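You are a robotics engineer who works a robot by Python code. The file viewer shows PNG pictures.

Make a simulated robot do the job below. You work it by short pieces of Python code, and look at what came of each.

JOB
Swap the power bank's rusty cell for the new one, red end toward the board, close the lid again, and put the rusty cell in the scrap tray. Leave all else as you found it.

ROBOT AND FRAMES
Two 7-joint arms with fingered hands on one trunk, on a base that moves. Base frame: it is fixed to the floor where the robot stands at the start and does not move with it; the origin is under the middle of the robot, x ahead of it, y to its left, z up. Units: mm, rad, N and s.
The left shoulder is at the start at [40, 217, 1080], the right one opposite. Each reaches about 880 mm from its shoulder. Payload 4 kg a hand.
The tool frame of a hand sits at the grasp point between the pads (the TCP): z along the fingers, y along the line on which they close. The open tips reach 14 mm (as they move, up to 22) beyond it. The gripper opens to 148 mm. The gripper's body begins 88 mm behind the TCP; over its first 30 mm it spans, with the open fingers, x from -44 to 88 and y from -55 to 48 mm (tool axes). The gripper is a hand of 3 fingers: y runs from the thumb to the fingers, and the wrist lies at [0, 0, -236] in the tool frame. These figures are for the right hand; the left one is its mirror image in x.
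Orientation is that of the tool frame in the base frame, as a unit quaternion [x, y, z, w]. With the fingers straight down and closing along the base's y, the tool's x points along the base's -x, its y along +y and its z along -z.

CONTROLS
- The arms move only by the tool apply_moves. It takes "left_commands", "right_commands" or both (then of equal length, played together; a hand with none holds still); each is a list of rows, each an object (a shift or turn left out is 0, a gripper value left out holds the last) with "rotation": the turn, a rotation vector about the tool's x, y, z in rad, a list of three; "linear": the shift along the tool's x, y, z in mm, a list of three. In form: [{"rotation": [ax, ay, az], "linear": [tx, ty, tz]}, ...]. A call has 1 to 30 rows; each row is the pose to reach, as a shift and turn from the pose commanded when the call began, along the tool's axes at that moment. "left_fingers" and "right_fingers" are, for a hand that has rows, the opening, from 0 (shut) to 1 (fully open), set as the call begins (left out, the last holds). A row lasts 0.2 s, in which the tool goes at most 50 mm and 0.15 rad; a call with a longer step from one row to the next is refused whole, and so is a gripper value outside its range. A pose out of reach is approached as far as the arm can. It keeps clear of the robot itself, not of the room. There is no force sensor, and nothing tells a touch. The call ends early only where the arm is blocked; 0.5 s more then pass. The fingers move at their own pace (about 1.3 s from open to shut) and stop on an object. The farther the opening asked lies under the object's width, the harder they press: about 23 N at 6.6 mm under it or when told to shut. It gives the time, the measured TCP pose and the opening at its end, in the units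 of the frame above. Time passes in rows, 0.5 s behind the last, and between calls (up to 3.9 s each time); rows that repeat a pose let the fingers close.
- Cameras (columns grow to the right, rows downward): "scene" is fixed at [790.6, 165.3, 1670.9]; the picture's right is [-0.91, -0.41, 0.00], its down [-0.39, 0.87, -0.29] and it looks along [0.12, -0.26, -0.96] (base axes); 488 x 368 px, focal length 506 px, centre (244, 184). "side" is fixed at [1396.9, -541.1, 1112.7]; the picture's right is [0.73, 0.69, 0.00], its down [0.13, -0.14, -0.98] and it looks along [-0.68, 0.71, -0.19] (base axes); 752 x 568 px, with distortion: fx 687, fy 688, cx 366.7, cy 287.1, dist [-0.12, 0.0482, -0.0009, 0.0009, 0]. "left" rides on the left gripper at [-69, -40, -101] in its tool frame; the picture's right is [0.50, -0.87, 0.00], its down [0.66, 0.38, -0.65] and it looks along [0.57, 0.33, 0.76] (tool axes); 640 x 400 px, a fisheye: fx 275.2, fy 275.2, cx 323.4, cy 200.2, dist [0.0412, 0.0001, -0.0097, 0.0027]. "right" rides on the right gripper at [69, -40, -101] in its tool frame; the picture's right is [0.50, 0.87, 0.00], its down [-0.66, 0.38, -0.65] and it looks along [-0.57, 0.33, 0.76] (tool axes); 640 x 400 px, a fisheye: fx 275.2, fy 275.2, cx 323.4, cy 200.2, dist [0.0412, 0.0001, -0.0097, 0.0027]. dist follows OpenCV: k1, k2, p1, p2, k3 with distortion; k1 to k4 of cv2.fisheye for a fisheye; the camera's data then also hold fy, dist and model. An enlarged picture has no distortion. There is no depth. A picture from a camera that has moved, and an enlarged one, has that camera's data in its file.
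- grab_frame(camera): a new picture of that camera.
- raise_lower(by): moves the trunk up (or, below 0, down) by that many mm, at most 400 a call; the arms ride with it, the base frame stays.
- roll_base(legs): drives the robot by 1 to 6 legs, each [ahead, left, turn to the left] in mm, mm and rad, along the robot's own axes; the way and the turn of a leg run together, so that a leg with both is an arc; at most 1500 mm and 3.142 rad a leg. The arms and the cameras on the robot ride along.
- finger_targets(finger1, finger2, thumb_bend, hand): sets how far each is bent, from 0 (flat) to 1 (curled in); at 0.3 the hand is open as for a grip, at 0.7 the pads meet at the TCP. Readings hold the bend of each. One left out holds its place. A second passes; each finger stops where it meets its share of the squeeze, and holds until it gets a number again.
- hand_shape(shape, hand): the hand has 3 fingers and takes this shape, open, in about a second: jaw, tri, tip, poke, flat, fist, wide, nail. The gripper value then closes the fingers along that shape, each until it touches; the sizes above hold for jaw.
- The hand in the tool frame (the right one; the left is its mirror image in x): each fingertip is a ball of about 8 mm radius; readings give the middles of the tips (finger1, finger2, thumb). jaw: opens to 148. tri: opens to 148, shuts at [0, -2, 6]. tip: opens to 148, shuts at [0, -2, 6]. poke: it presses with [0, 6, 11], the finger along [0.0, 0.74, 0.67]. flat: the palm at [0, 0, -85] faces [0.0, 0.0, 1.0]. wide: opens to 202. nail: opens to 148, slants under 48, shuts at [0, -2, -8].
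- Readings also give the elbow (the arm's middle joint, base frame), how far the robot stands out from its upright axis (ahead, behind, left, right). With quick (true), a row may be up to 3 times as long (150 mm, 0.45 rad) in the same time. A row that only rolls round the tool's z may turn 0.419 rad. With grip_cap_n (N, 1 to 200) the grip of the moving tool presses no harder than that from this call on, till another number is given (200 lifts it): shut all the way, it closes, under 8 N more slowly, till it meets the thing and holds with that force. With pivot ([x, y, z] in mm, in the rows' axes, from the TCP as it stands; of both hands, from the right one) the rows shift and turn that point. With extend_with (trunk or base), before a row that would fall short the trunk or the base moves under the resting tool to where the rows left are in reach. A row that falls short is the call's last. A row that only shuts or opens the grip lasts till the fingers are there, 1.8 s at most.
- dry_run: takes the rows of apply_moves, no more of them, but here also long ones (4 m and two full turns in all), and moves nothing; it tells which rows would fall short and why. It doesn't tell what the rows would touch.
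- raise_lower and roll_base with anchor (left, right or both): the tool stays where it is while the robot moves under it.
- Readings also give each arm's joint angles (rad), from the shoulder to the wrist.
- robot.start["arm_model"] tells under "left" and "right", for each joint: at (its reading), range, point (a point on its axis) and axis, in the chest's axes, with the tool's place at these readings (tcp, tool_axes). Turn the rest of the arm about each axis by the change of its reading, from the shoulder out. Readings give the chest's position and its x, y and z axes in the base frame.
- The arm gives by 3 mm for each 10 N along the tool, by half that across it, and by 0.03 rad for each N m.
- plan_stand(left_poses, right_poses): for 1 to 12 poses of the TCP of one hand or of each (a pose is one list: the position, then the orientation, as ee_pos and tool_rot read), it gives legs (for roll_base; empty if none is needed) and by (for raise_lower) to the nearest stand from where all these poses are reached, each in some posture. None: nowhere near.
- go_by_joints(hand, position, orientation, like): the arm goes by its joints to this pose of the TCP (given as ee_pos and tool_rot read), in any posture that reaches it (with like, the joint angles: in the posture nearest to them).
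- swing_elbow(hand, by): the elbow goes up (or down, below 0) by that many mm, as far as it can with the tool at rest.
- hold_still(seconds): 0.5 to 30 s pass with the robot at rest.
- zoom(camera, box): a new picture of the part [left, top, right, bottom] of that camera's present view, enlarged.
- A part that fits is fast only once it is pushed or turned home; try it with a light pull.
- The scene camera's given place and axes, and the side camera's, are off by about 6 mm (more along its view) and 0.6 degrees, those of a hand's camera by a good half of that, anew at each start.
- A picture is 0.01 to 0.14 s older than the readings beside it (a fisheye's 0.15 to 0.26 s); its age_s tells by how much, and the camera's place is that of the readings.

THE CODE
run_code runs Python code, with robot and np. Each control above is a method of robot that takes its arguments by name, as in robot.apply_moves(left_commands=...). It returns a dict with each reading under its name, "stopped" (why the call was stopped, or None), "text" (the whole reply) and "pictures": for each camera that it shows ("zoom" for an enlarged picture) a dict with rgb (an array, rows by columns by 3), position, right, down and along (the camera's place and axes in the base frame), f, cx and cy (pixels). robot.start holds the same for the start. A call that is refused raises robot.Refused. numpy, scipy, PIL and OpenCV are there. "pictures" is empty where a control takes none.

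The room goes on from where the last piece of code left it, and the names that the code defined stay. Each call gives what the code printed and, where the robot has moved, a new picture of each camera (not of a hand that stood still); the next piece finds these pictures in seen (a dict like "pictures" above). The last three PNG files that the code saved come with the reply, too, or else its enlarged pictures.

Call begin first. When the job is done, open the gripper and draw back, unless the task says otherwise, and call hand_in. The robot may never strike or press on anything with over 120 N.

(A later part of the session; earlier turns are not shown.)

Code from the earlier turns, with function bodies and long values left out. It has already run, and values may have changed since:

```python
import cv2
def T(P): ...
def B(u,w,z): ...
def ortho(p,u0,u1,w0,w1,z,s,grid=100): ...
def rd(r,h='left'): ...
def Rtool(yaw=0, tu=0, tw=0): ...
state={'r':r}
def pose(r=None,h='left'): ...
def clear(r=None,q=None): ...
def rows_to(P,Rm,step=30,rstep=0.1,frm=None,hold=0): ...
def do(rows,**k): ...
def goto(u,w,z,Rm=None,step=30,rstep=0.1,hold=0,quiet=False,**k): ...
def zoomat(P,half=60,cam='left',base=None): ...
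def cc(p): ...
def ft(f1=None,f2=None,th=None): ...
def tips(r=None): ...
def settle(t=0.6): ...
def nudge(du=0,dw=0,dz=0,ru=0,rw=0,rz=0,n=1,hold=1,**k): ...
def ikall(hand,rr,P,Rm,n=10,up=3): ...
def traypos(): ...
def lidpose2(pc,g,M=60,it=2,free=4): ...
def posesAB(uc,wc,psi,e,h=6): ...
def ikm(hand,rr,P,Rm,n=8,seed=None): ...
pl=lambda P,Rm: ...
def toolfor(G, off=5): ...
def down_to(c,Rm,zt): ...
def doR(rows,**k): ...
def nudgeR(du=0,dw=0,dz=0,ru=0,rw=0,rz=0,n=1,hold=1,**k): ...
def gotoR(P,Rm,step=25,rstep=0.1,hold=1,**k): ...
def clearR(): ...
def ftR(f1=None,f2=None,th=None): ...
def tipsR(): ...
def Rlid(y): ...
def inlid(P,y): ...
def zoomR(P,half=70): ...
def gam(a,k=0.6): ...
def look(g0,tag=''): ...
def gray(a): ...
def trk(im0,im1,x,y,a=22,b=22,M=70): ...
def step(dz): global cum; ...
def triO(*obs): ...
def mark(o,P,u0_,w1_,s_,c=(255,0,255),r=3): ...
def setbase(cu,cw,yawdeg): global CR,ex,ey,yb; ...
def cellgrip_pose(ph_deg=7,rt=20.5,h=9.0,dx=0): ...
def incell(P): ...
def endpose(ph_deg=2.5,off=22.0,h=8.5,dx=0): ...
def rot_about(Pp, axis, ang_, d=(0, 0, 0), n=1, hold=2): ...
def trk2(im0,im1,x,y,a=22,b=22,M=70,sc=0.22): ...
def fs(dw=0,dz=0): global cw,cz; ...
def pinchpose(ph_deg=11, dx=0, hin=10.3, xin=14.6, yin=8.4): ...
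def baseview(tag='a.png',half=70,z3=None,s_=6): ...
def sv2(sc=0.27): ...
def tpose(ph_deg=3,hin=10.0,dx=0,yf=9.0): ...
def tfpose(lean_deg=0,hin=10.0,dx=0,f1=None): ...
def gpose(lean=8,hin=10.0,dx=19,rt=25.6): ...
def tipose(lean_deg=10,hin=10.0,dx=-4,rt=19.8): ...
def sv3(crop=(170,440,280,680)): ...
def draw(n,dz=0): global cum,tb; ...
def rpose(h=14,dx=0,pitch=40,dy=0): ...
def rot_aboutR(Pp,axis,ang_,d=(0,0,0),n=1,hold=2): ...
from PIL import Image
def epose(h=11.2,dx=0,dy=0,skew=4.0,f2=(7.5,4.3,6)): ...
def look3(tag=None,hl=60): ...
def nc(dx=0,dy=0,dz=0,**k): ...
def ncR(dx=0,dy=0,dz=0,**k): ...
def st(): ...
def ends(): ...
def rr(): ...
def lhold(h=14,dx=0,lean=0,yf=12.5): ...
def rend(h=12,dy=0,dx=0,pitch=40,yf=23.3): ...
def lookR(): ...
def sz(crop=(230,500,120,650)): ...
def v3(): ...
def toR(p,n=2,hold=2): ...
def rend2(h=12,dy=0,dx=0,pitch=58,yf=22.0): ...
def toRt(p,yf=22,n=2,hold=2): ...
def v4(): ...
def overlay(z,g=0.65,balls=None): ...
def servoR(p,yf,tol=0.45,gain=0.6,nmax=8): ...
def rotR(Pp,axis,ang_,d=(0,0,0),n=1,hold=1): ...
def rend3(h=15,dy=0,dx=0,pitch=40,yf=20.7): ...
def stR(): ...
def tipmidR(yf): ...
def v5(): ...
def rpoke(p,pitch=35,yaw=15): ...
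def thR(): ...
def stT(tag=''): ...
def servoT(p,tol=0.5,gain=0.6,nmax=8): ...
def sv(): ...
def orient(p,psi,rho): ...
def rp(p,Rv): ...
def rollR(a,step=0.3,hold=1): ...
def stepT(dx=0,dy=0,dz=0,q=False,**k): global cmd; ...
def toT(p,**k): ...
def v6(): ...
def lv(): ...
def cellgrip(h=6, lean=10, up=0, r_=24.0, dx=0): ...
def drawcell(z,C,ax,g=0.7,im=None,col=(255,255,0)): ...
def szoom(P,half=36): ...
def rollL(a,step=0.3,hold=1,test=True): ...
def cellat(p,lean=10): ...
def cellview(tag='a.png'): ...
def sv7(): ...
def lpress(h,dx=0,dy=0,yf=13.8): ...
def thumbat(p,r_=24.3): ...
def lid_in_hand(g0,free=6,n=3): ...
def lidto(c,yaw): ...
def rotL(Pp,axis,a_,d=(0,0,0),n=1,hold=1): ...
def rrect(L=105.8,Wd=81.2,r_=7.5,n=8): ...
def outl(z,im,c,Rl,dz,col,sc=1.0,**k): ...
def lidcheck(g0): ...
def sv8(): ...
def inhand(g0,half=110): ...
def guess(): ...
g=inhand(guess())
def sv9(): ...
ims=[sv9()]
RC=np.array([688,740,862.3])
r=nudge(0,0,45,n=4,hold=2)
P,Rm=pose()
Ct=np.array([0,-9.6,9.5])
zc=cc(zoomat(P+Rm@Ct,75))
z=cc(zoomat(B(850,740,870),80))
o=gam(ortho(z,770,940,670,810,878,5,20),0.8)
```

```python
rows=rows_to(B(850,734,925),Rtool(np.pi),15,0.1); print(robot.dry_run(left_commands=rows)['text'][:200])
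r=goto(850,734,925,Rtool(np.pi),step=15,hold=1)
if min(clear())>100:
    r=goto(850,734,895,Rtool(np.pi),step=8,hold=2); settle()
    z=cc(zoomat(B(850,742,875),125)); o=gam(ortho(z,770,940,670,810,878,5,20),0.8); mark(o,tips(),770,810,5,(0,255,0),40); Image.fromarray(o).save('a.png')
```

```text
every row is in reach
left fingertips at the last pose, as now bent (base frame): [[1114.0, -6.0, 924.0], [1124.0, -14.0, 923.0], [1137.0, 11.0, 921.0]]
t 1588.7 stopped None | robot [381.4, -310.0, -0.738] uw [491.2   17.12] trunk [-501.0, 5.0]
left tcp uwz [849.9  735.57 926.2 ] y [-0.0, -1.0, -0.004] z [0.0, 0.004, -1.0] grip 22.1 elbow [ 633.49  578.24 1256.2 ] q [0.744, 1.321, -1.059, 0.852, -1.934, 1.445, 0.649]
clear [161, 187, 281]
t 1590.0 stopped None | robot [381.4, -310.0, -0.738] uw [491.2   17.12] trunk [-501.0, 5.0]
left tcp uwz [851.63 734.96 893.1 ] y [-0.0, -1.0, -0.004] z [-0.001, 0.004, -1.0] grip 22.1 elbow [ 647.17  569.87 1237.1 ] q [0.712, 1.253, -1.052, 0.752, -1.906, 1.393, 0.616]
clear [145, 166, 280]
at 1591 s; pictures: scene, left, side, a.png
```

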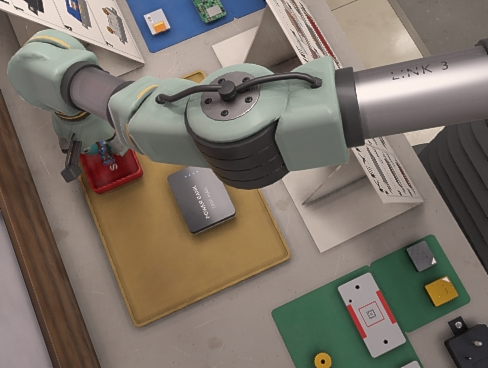

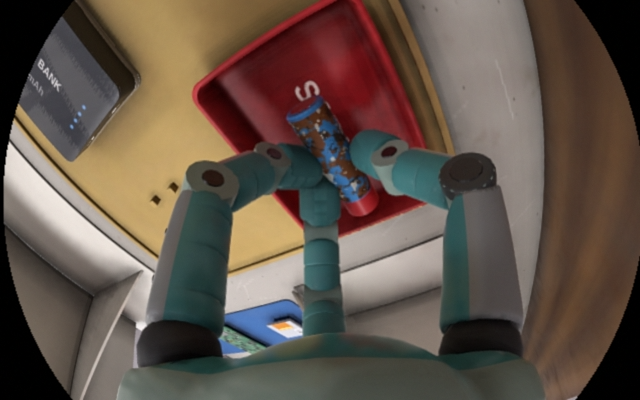

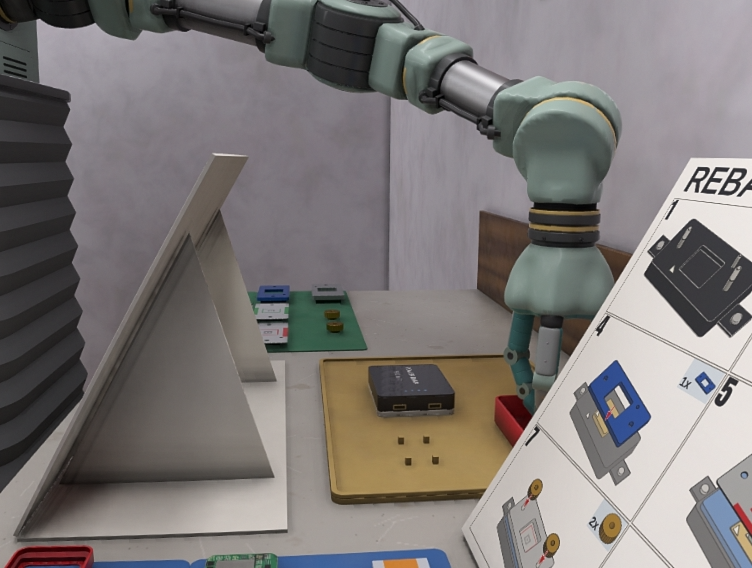

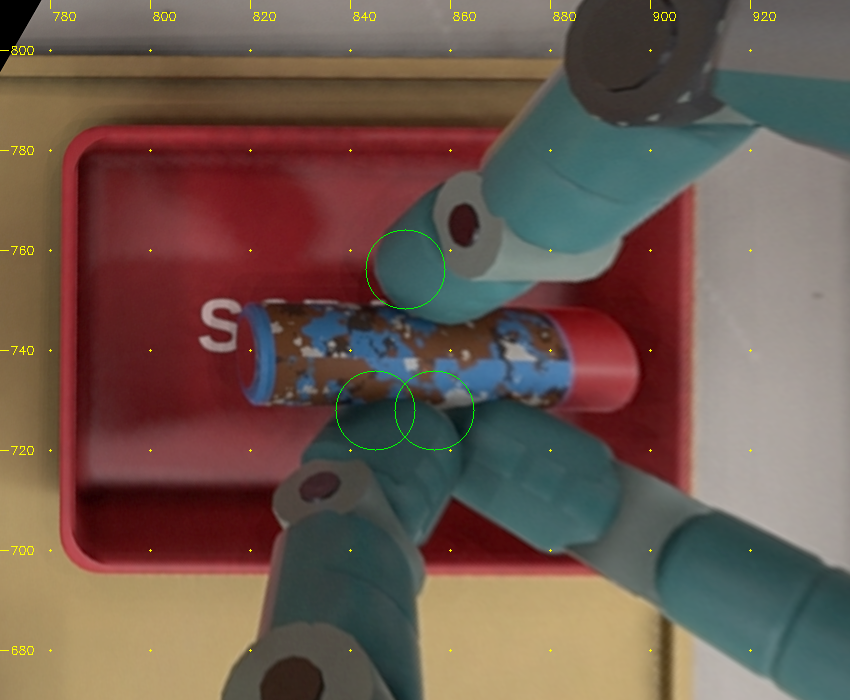

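```python
r=nudge(-5,-1,-14,n=4,hold=1); print(T(r['left_ee_pos']),clear())
ims=[]
def lraw(): return gam(robot.zoom(camera='left',box=[170,20,470,260])['pictures']['zoom']['rgb'],0.7)
for dz in (-2.5,-2,-1.5,-1.5):
    r=nudge(0,0,dz,n=1,hold=1); print(T(r['left_ee_pos']),r['left_fingertips'],clear()); ims.append(cv2.resize(lraw(),(500,400)))
Image.fromarray(np.vstack([np.hstack(ims[:2]),np.hstack(ims[2:])])).save('a.png')
```

```text
[844.84 732.09 880.  ] [141, 162, 278]
[844.73 731.46 878.7 ] [[-6.5, 7.0, 2.1], [5.3, 7.1, 2.5], [-0.5, -21.1, 5.0]] [139, 160, 278]
[844.34 732.05 876.4 ] [[-6.5, 7.0, 2.1], [5.3, 7.1, 2.5], [-0.5, -21.1, 5.0]] [138, 158, 277]
[844.14 732.14 876.  ] [[-6.5, 7.0, 2.1], [5.3, 7.1, 2.5], [-0.5, -21.1, 5.0]] [138, 158, 277]
[845.12 732.07 875.8 ] [[-6.5, 7.0, 2.1], [5.4, 7.5, 2.5], [-0.5, -21.1, 5.0]] [138, 157, 277]
at 1595 s; pictures: scene, left, side, a.png
```

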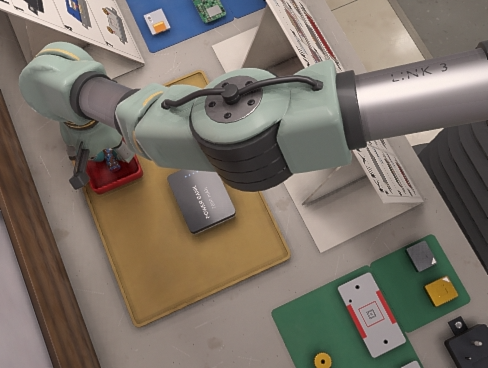

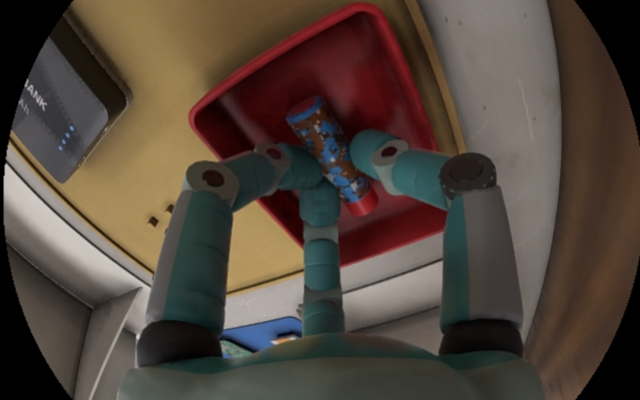

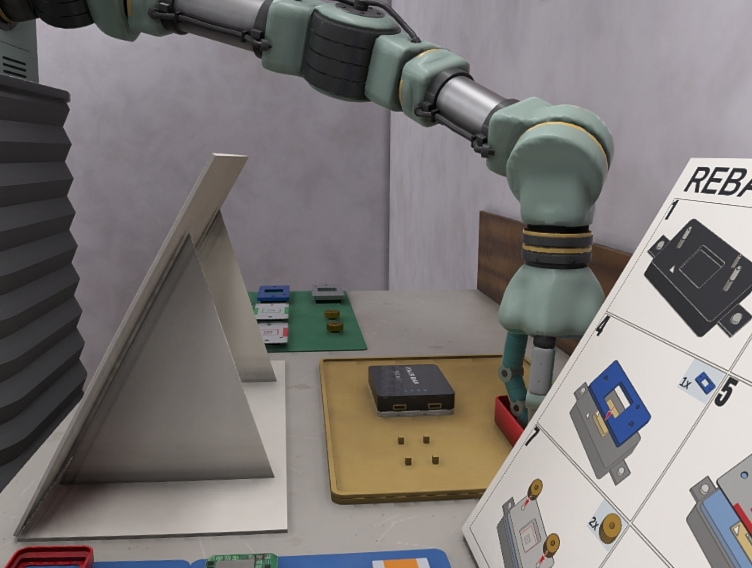

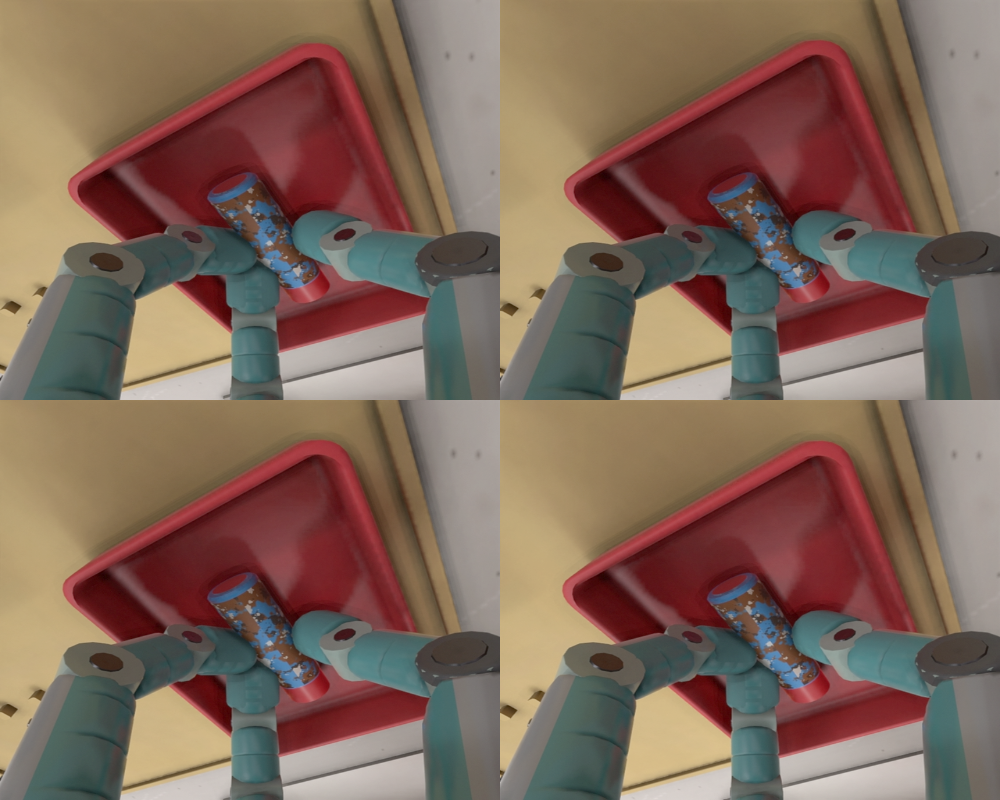

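```python
r=nudge(0,0,2,n=1,hold=1)
r=do([dict(linear=[0,0,0])]*5,left_fingers=0.23); print(r['left_fingertips'])
r=nudge(0,0,70,n=7,hold=1); rd(r); print(clear())
r=goto(780,690,1010,Rtool(np.pi),step=20,hold=1,left_fingers=0.8,grip_cap_n=200); settle(2)
z=robot.zoom(camera='left',box=[130,40,530,340])['pictures']['zoom']; Image.fromarray(gam(z['rgb'],0.75)).save('a.png')
Image.fromarray(gam(szoom(B(720,625,868),52)['rgb'],0.7)).save('b.png')
```

```text
[[-21.5, 13.5, 6.2], [22.1, 13.4, 5.4], [0.4, -24.8, 6.1]]
t 1599.0 stopped None | robot [381.4, -310.0, -0.738] uw [491.2   17.12] trunk [-501.0, 5.0]
left tcp uwz [844.14 733.2  945.5 ] y [-0.0, -1.0, -0.006] z [-0.002, 0.006, -1.0] grip 34.3 elbow [ 621.15  584.33 1267.9 ] q [0.74, 1.377, -1.052, 0.939, -1.937, 1.47, 0.681]
[174, 204, 280]
t 1601.0 stopped None | robot [381.4, -310.0, -0.738] uw [491.2   17.12] trunk [-501.0, 5.0]
left tcp uwz [ 780.58  688.77 1010.2 ] y [-0.0, -1.0, 0.007] z [0.003, -0.007, -1.0] grip 114.9 elbow [ 540.01  597.02 1366.2 ] q [0.632, 1.723, -1.103, 1.466, -1.749, 1.323, 0.951]
clear [233, 268, 237]
at 1603 s; pictures: scene, left, side, a.png, b.png
```

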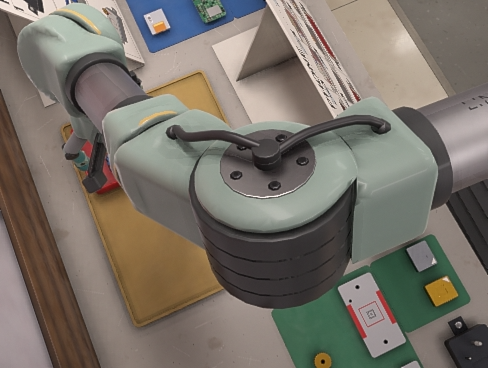

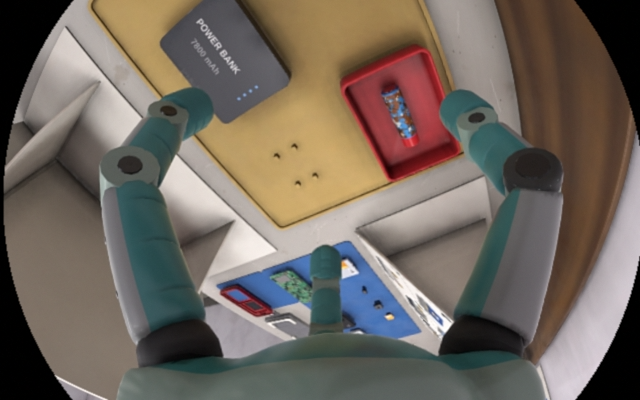

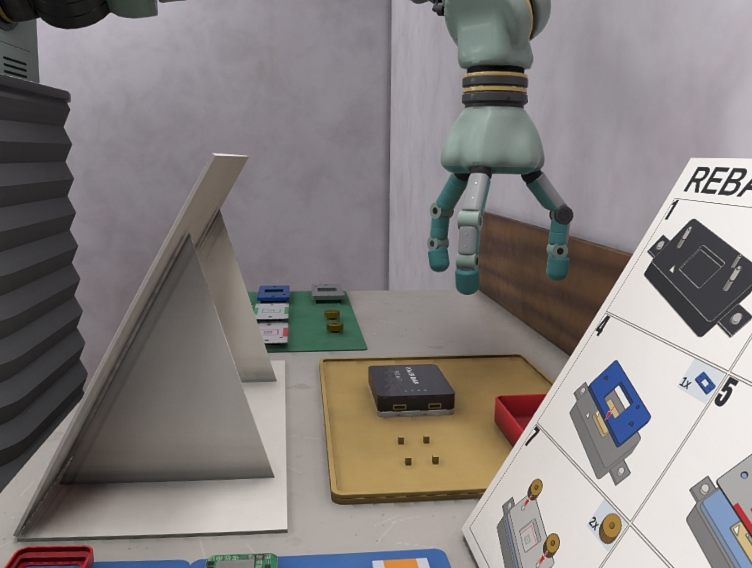

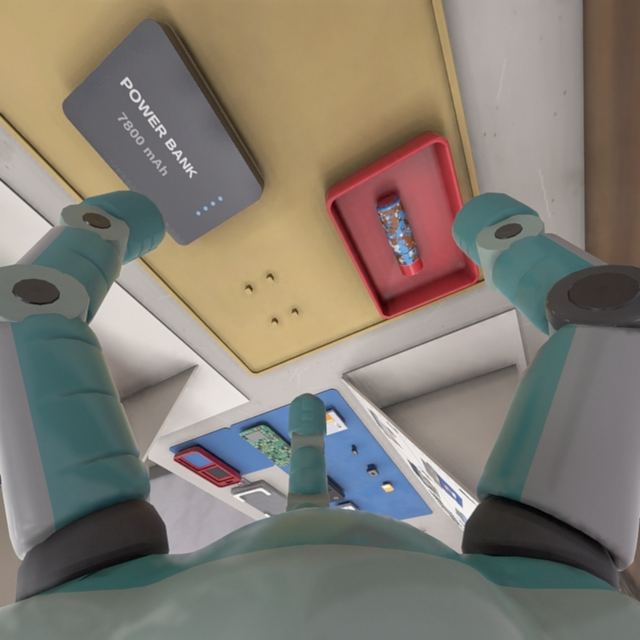

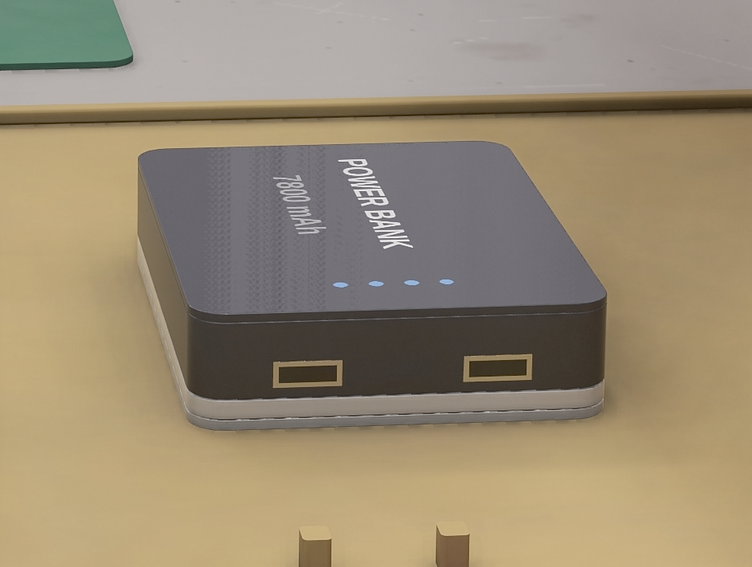

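```python
r=goto(720,620,1200,Rtool(np.pi),step=25,hold=1,left_fingers=1.0)
if min(clear())>140:
    r=robot.roll_base(legs=[[-330,-22,0]]); state['r']=r; rd(r,None)
r=robot.hand_shape(shape='jaw',hand='right'); state['r']=r; settle(1.0)
a0=robot.start['pictures']['scene']['rgb']; a1=robot.grab_frame(camera='scene')['pictures']['scene']['rgb']
Image.fromarray(cv2.resize(np.hstack([a0,a1]),None,fx=1.6,fy=1.6,interpolation=cv2.INTER_CUBIC)).save('a.png')
s0=robot.start['pictures']['side']['rgb']; s1=robot.grab_frame(camera='side')['pictures']['side']['rgb']
Image.fromarray(np.hstack([s0,s1])).save('b.png')
Image.fromarray(gam(robot.zoom(camera='scene',box=[40,60,310,335])['pictures']['zoom']['rgb'],0.85)).save('c.png')
```

```text
t 1605.5 stopped None | robot [381.4, -310.0, -0.738] uw [491.2   17.12] trunk [-501.0, 5.0]
left tcp uwz [ 719.86  619.35 1196.8 ] y [-0.002, -1.0, 0.0] z [-0.006, -0.0, -1.0] grip 146.9 elbow [ 446.02  557.36 1469.1 ] q [0.712, 2.115, -0.853, 1.859, -1.71, 1.686, 0.948]
clear [285, 359, 185]
t 1608.6 stopped None | robot [118.1, -104.6, -0.735] uw [157.76  -1.19] trunk [-500.0, 5.0]
left tcp uwz [ 380.62  603.28 1201.7 ] y [0.004, -1.0, 0.001] z [-0.002, -0.001, -1.0] grip 146.9 elbow [  81.99  534.12 1482.2 ] q [0.773, 2.189, -0.866, 1.979, -1.696, 1.676, 1.005]
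right tcp uwz [ 573.93  -79.24 1367.8 ] y [-0.571, -0.533, -0.625] z [0.378, 0.505, -0.776] grip 0.0 elbow [ 267.62 -410.68 1631.6 ] q [2.964, 0.606, -2.574, 2.22, -0.667, 0.571, -0.206]
at 1610 s; pictures: scene, right, left, side, a.png, b.png, c.png
```

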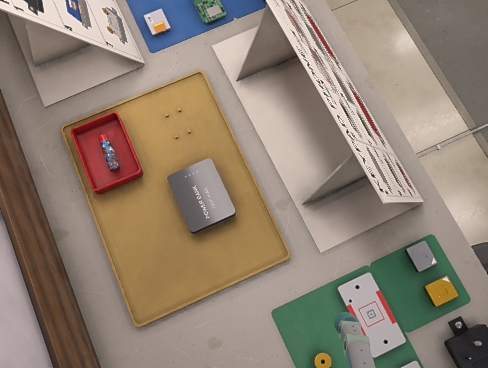

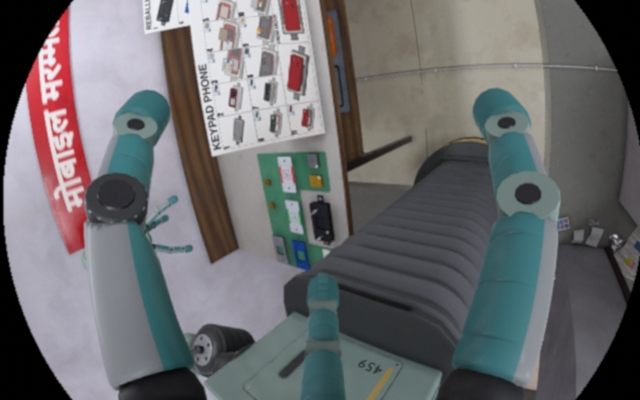

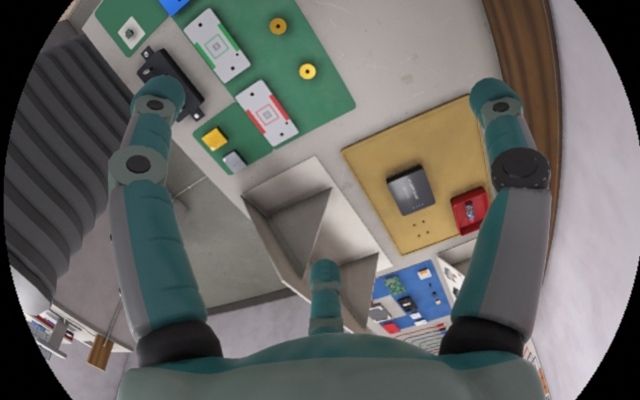

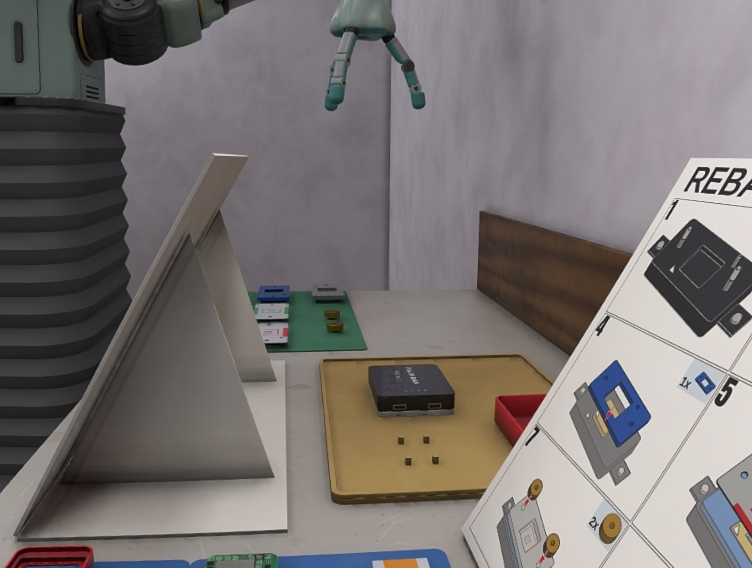

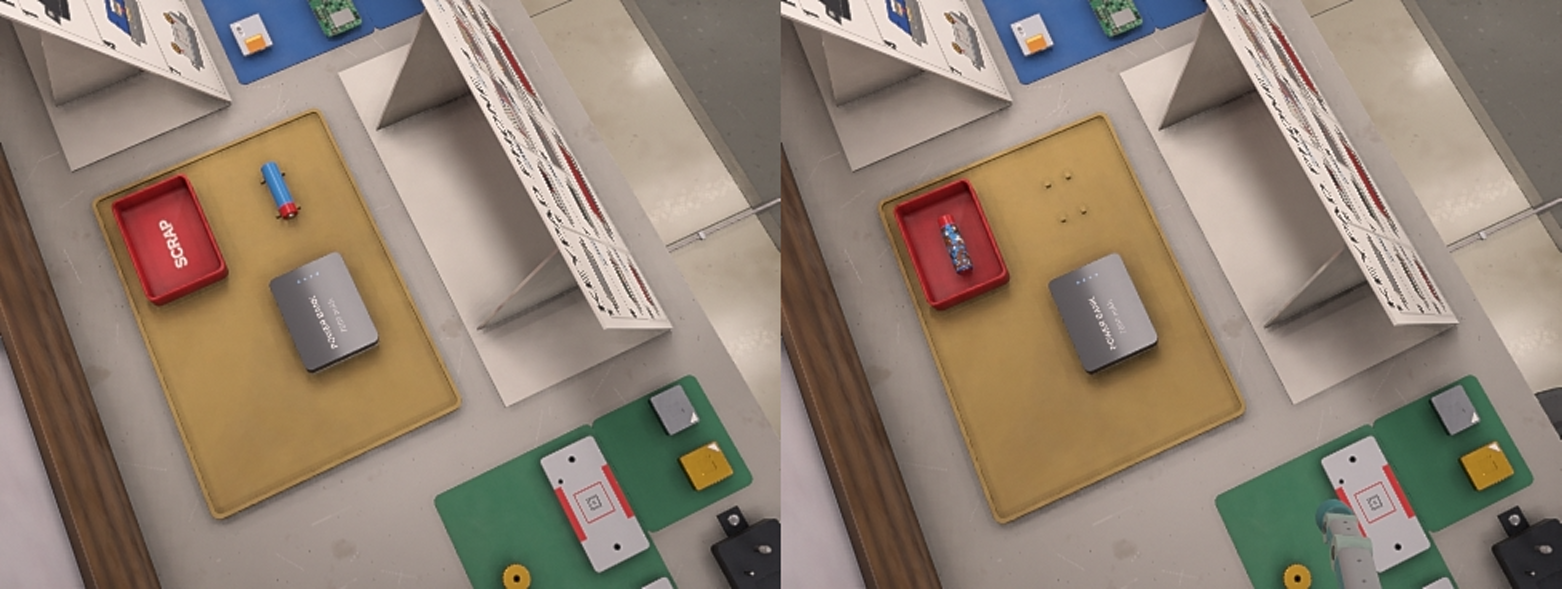

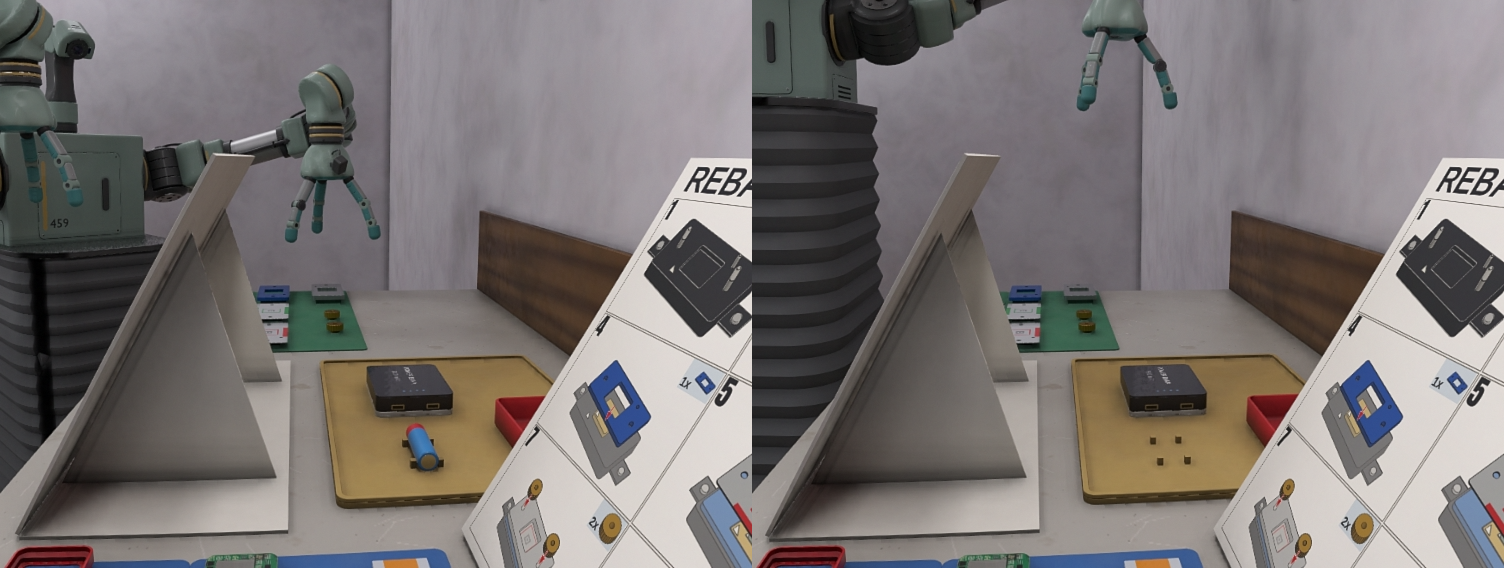

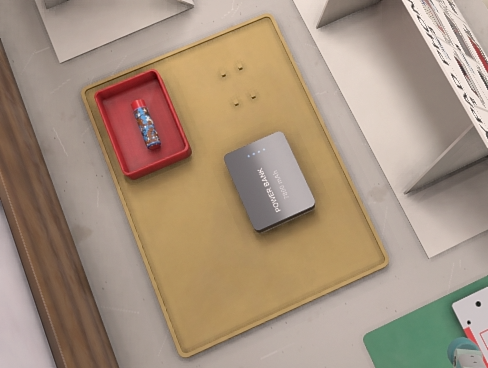

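Request:
hand_in()

```text
Handed in.
```

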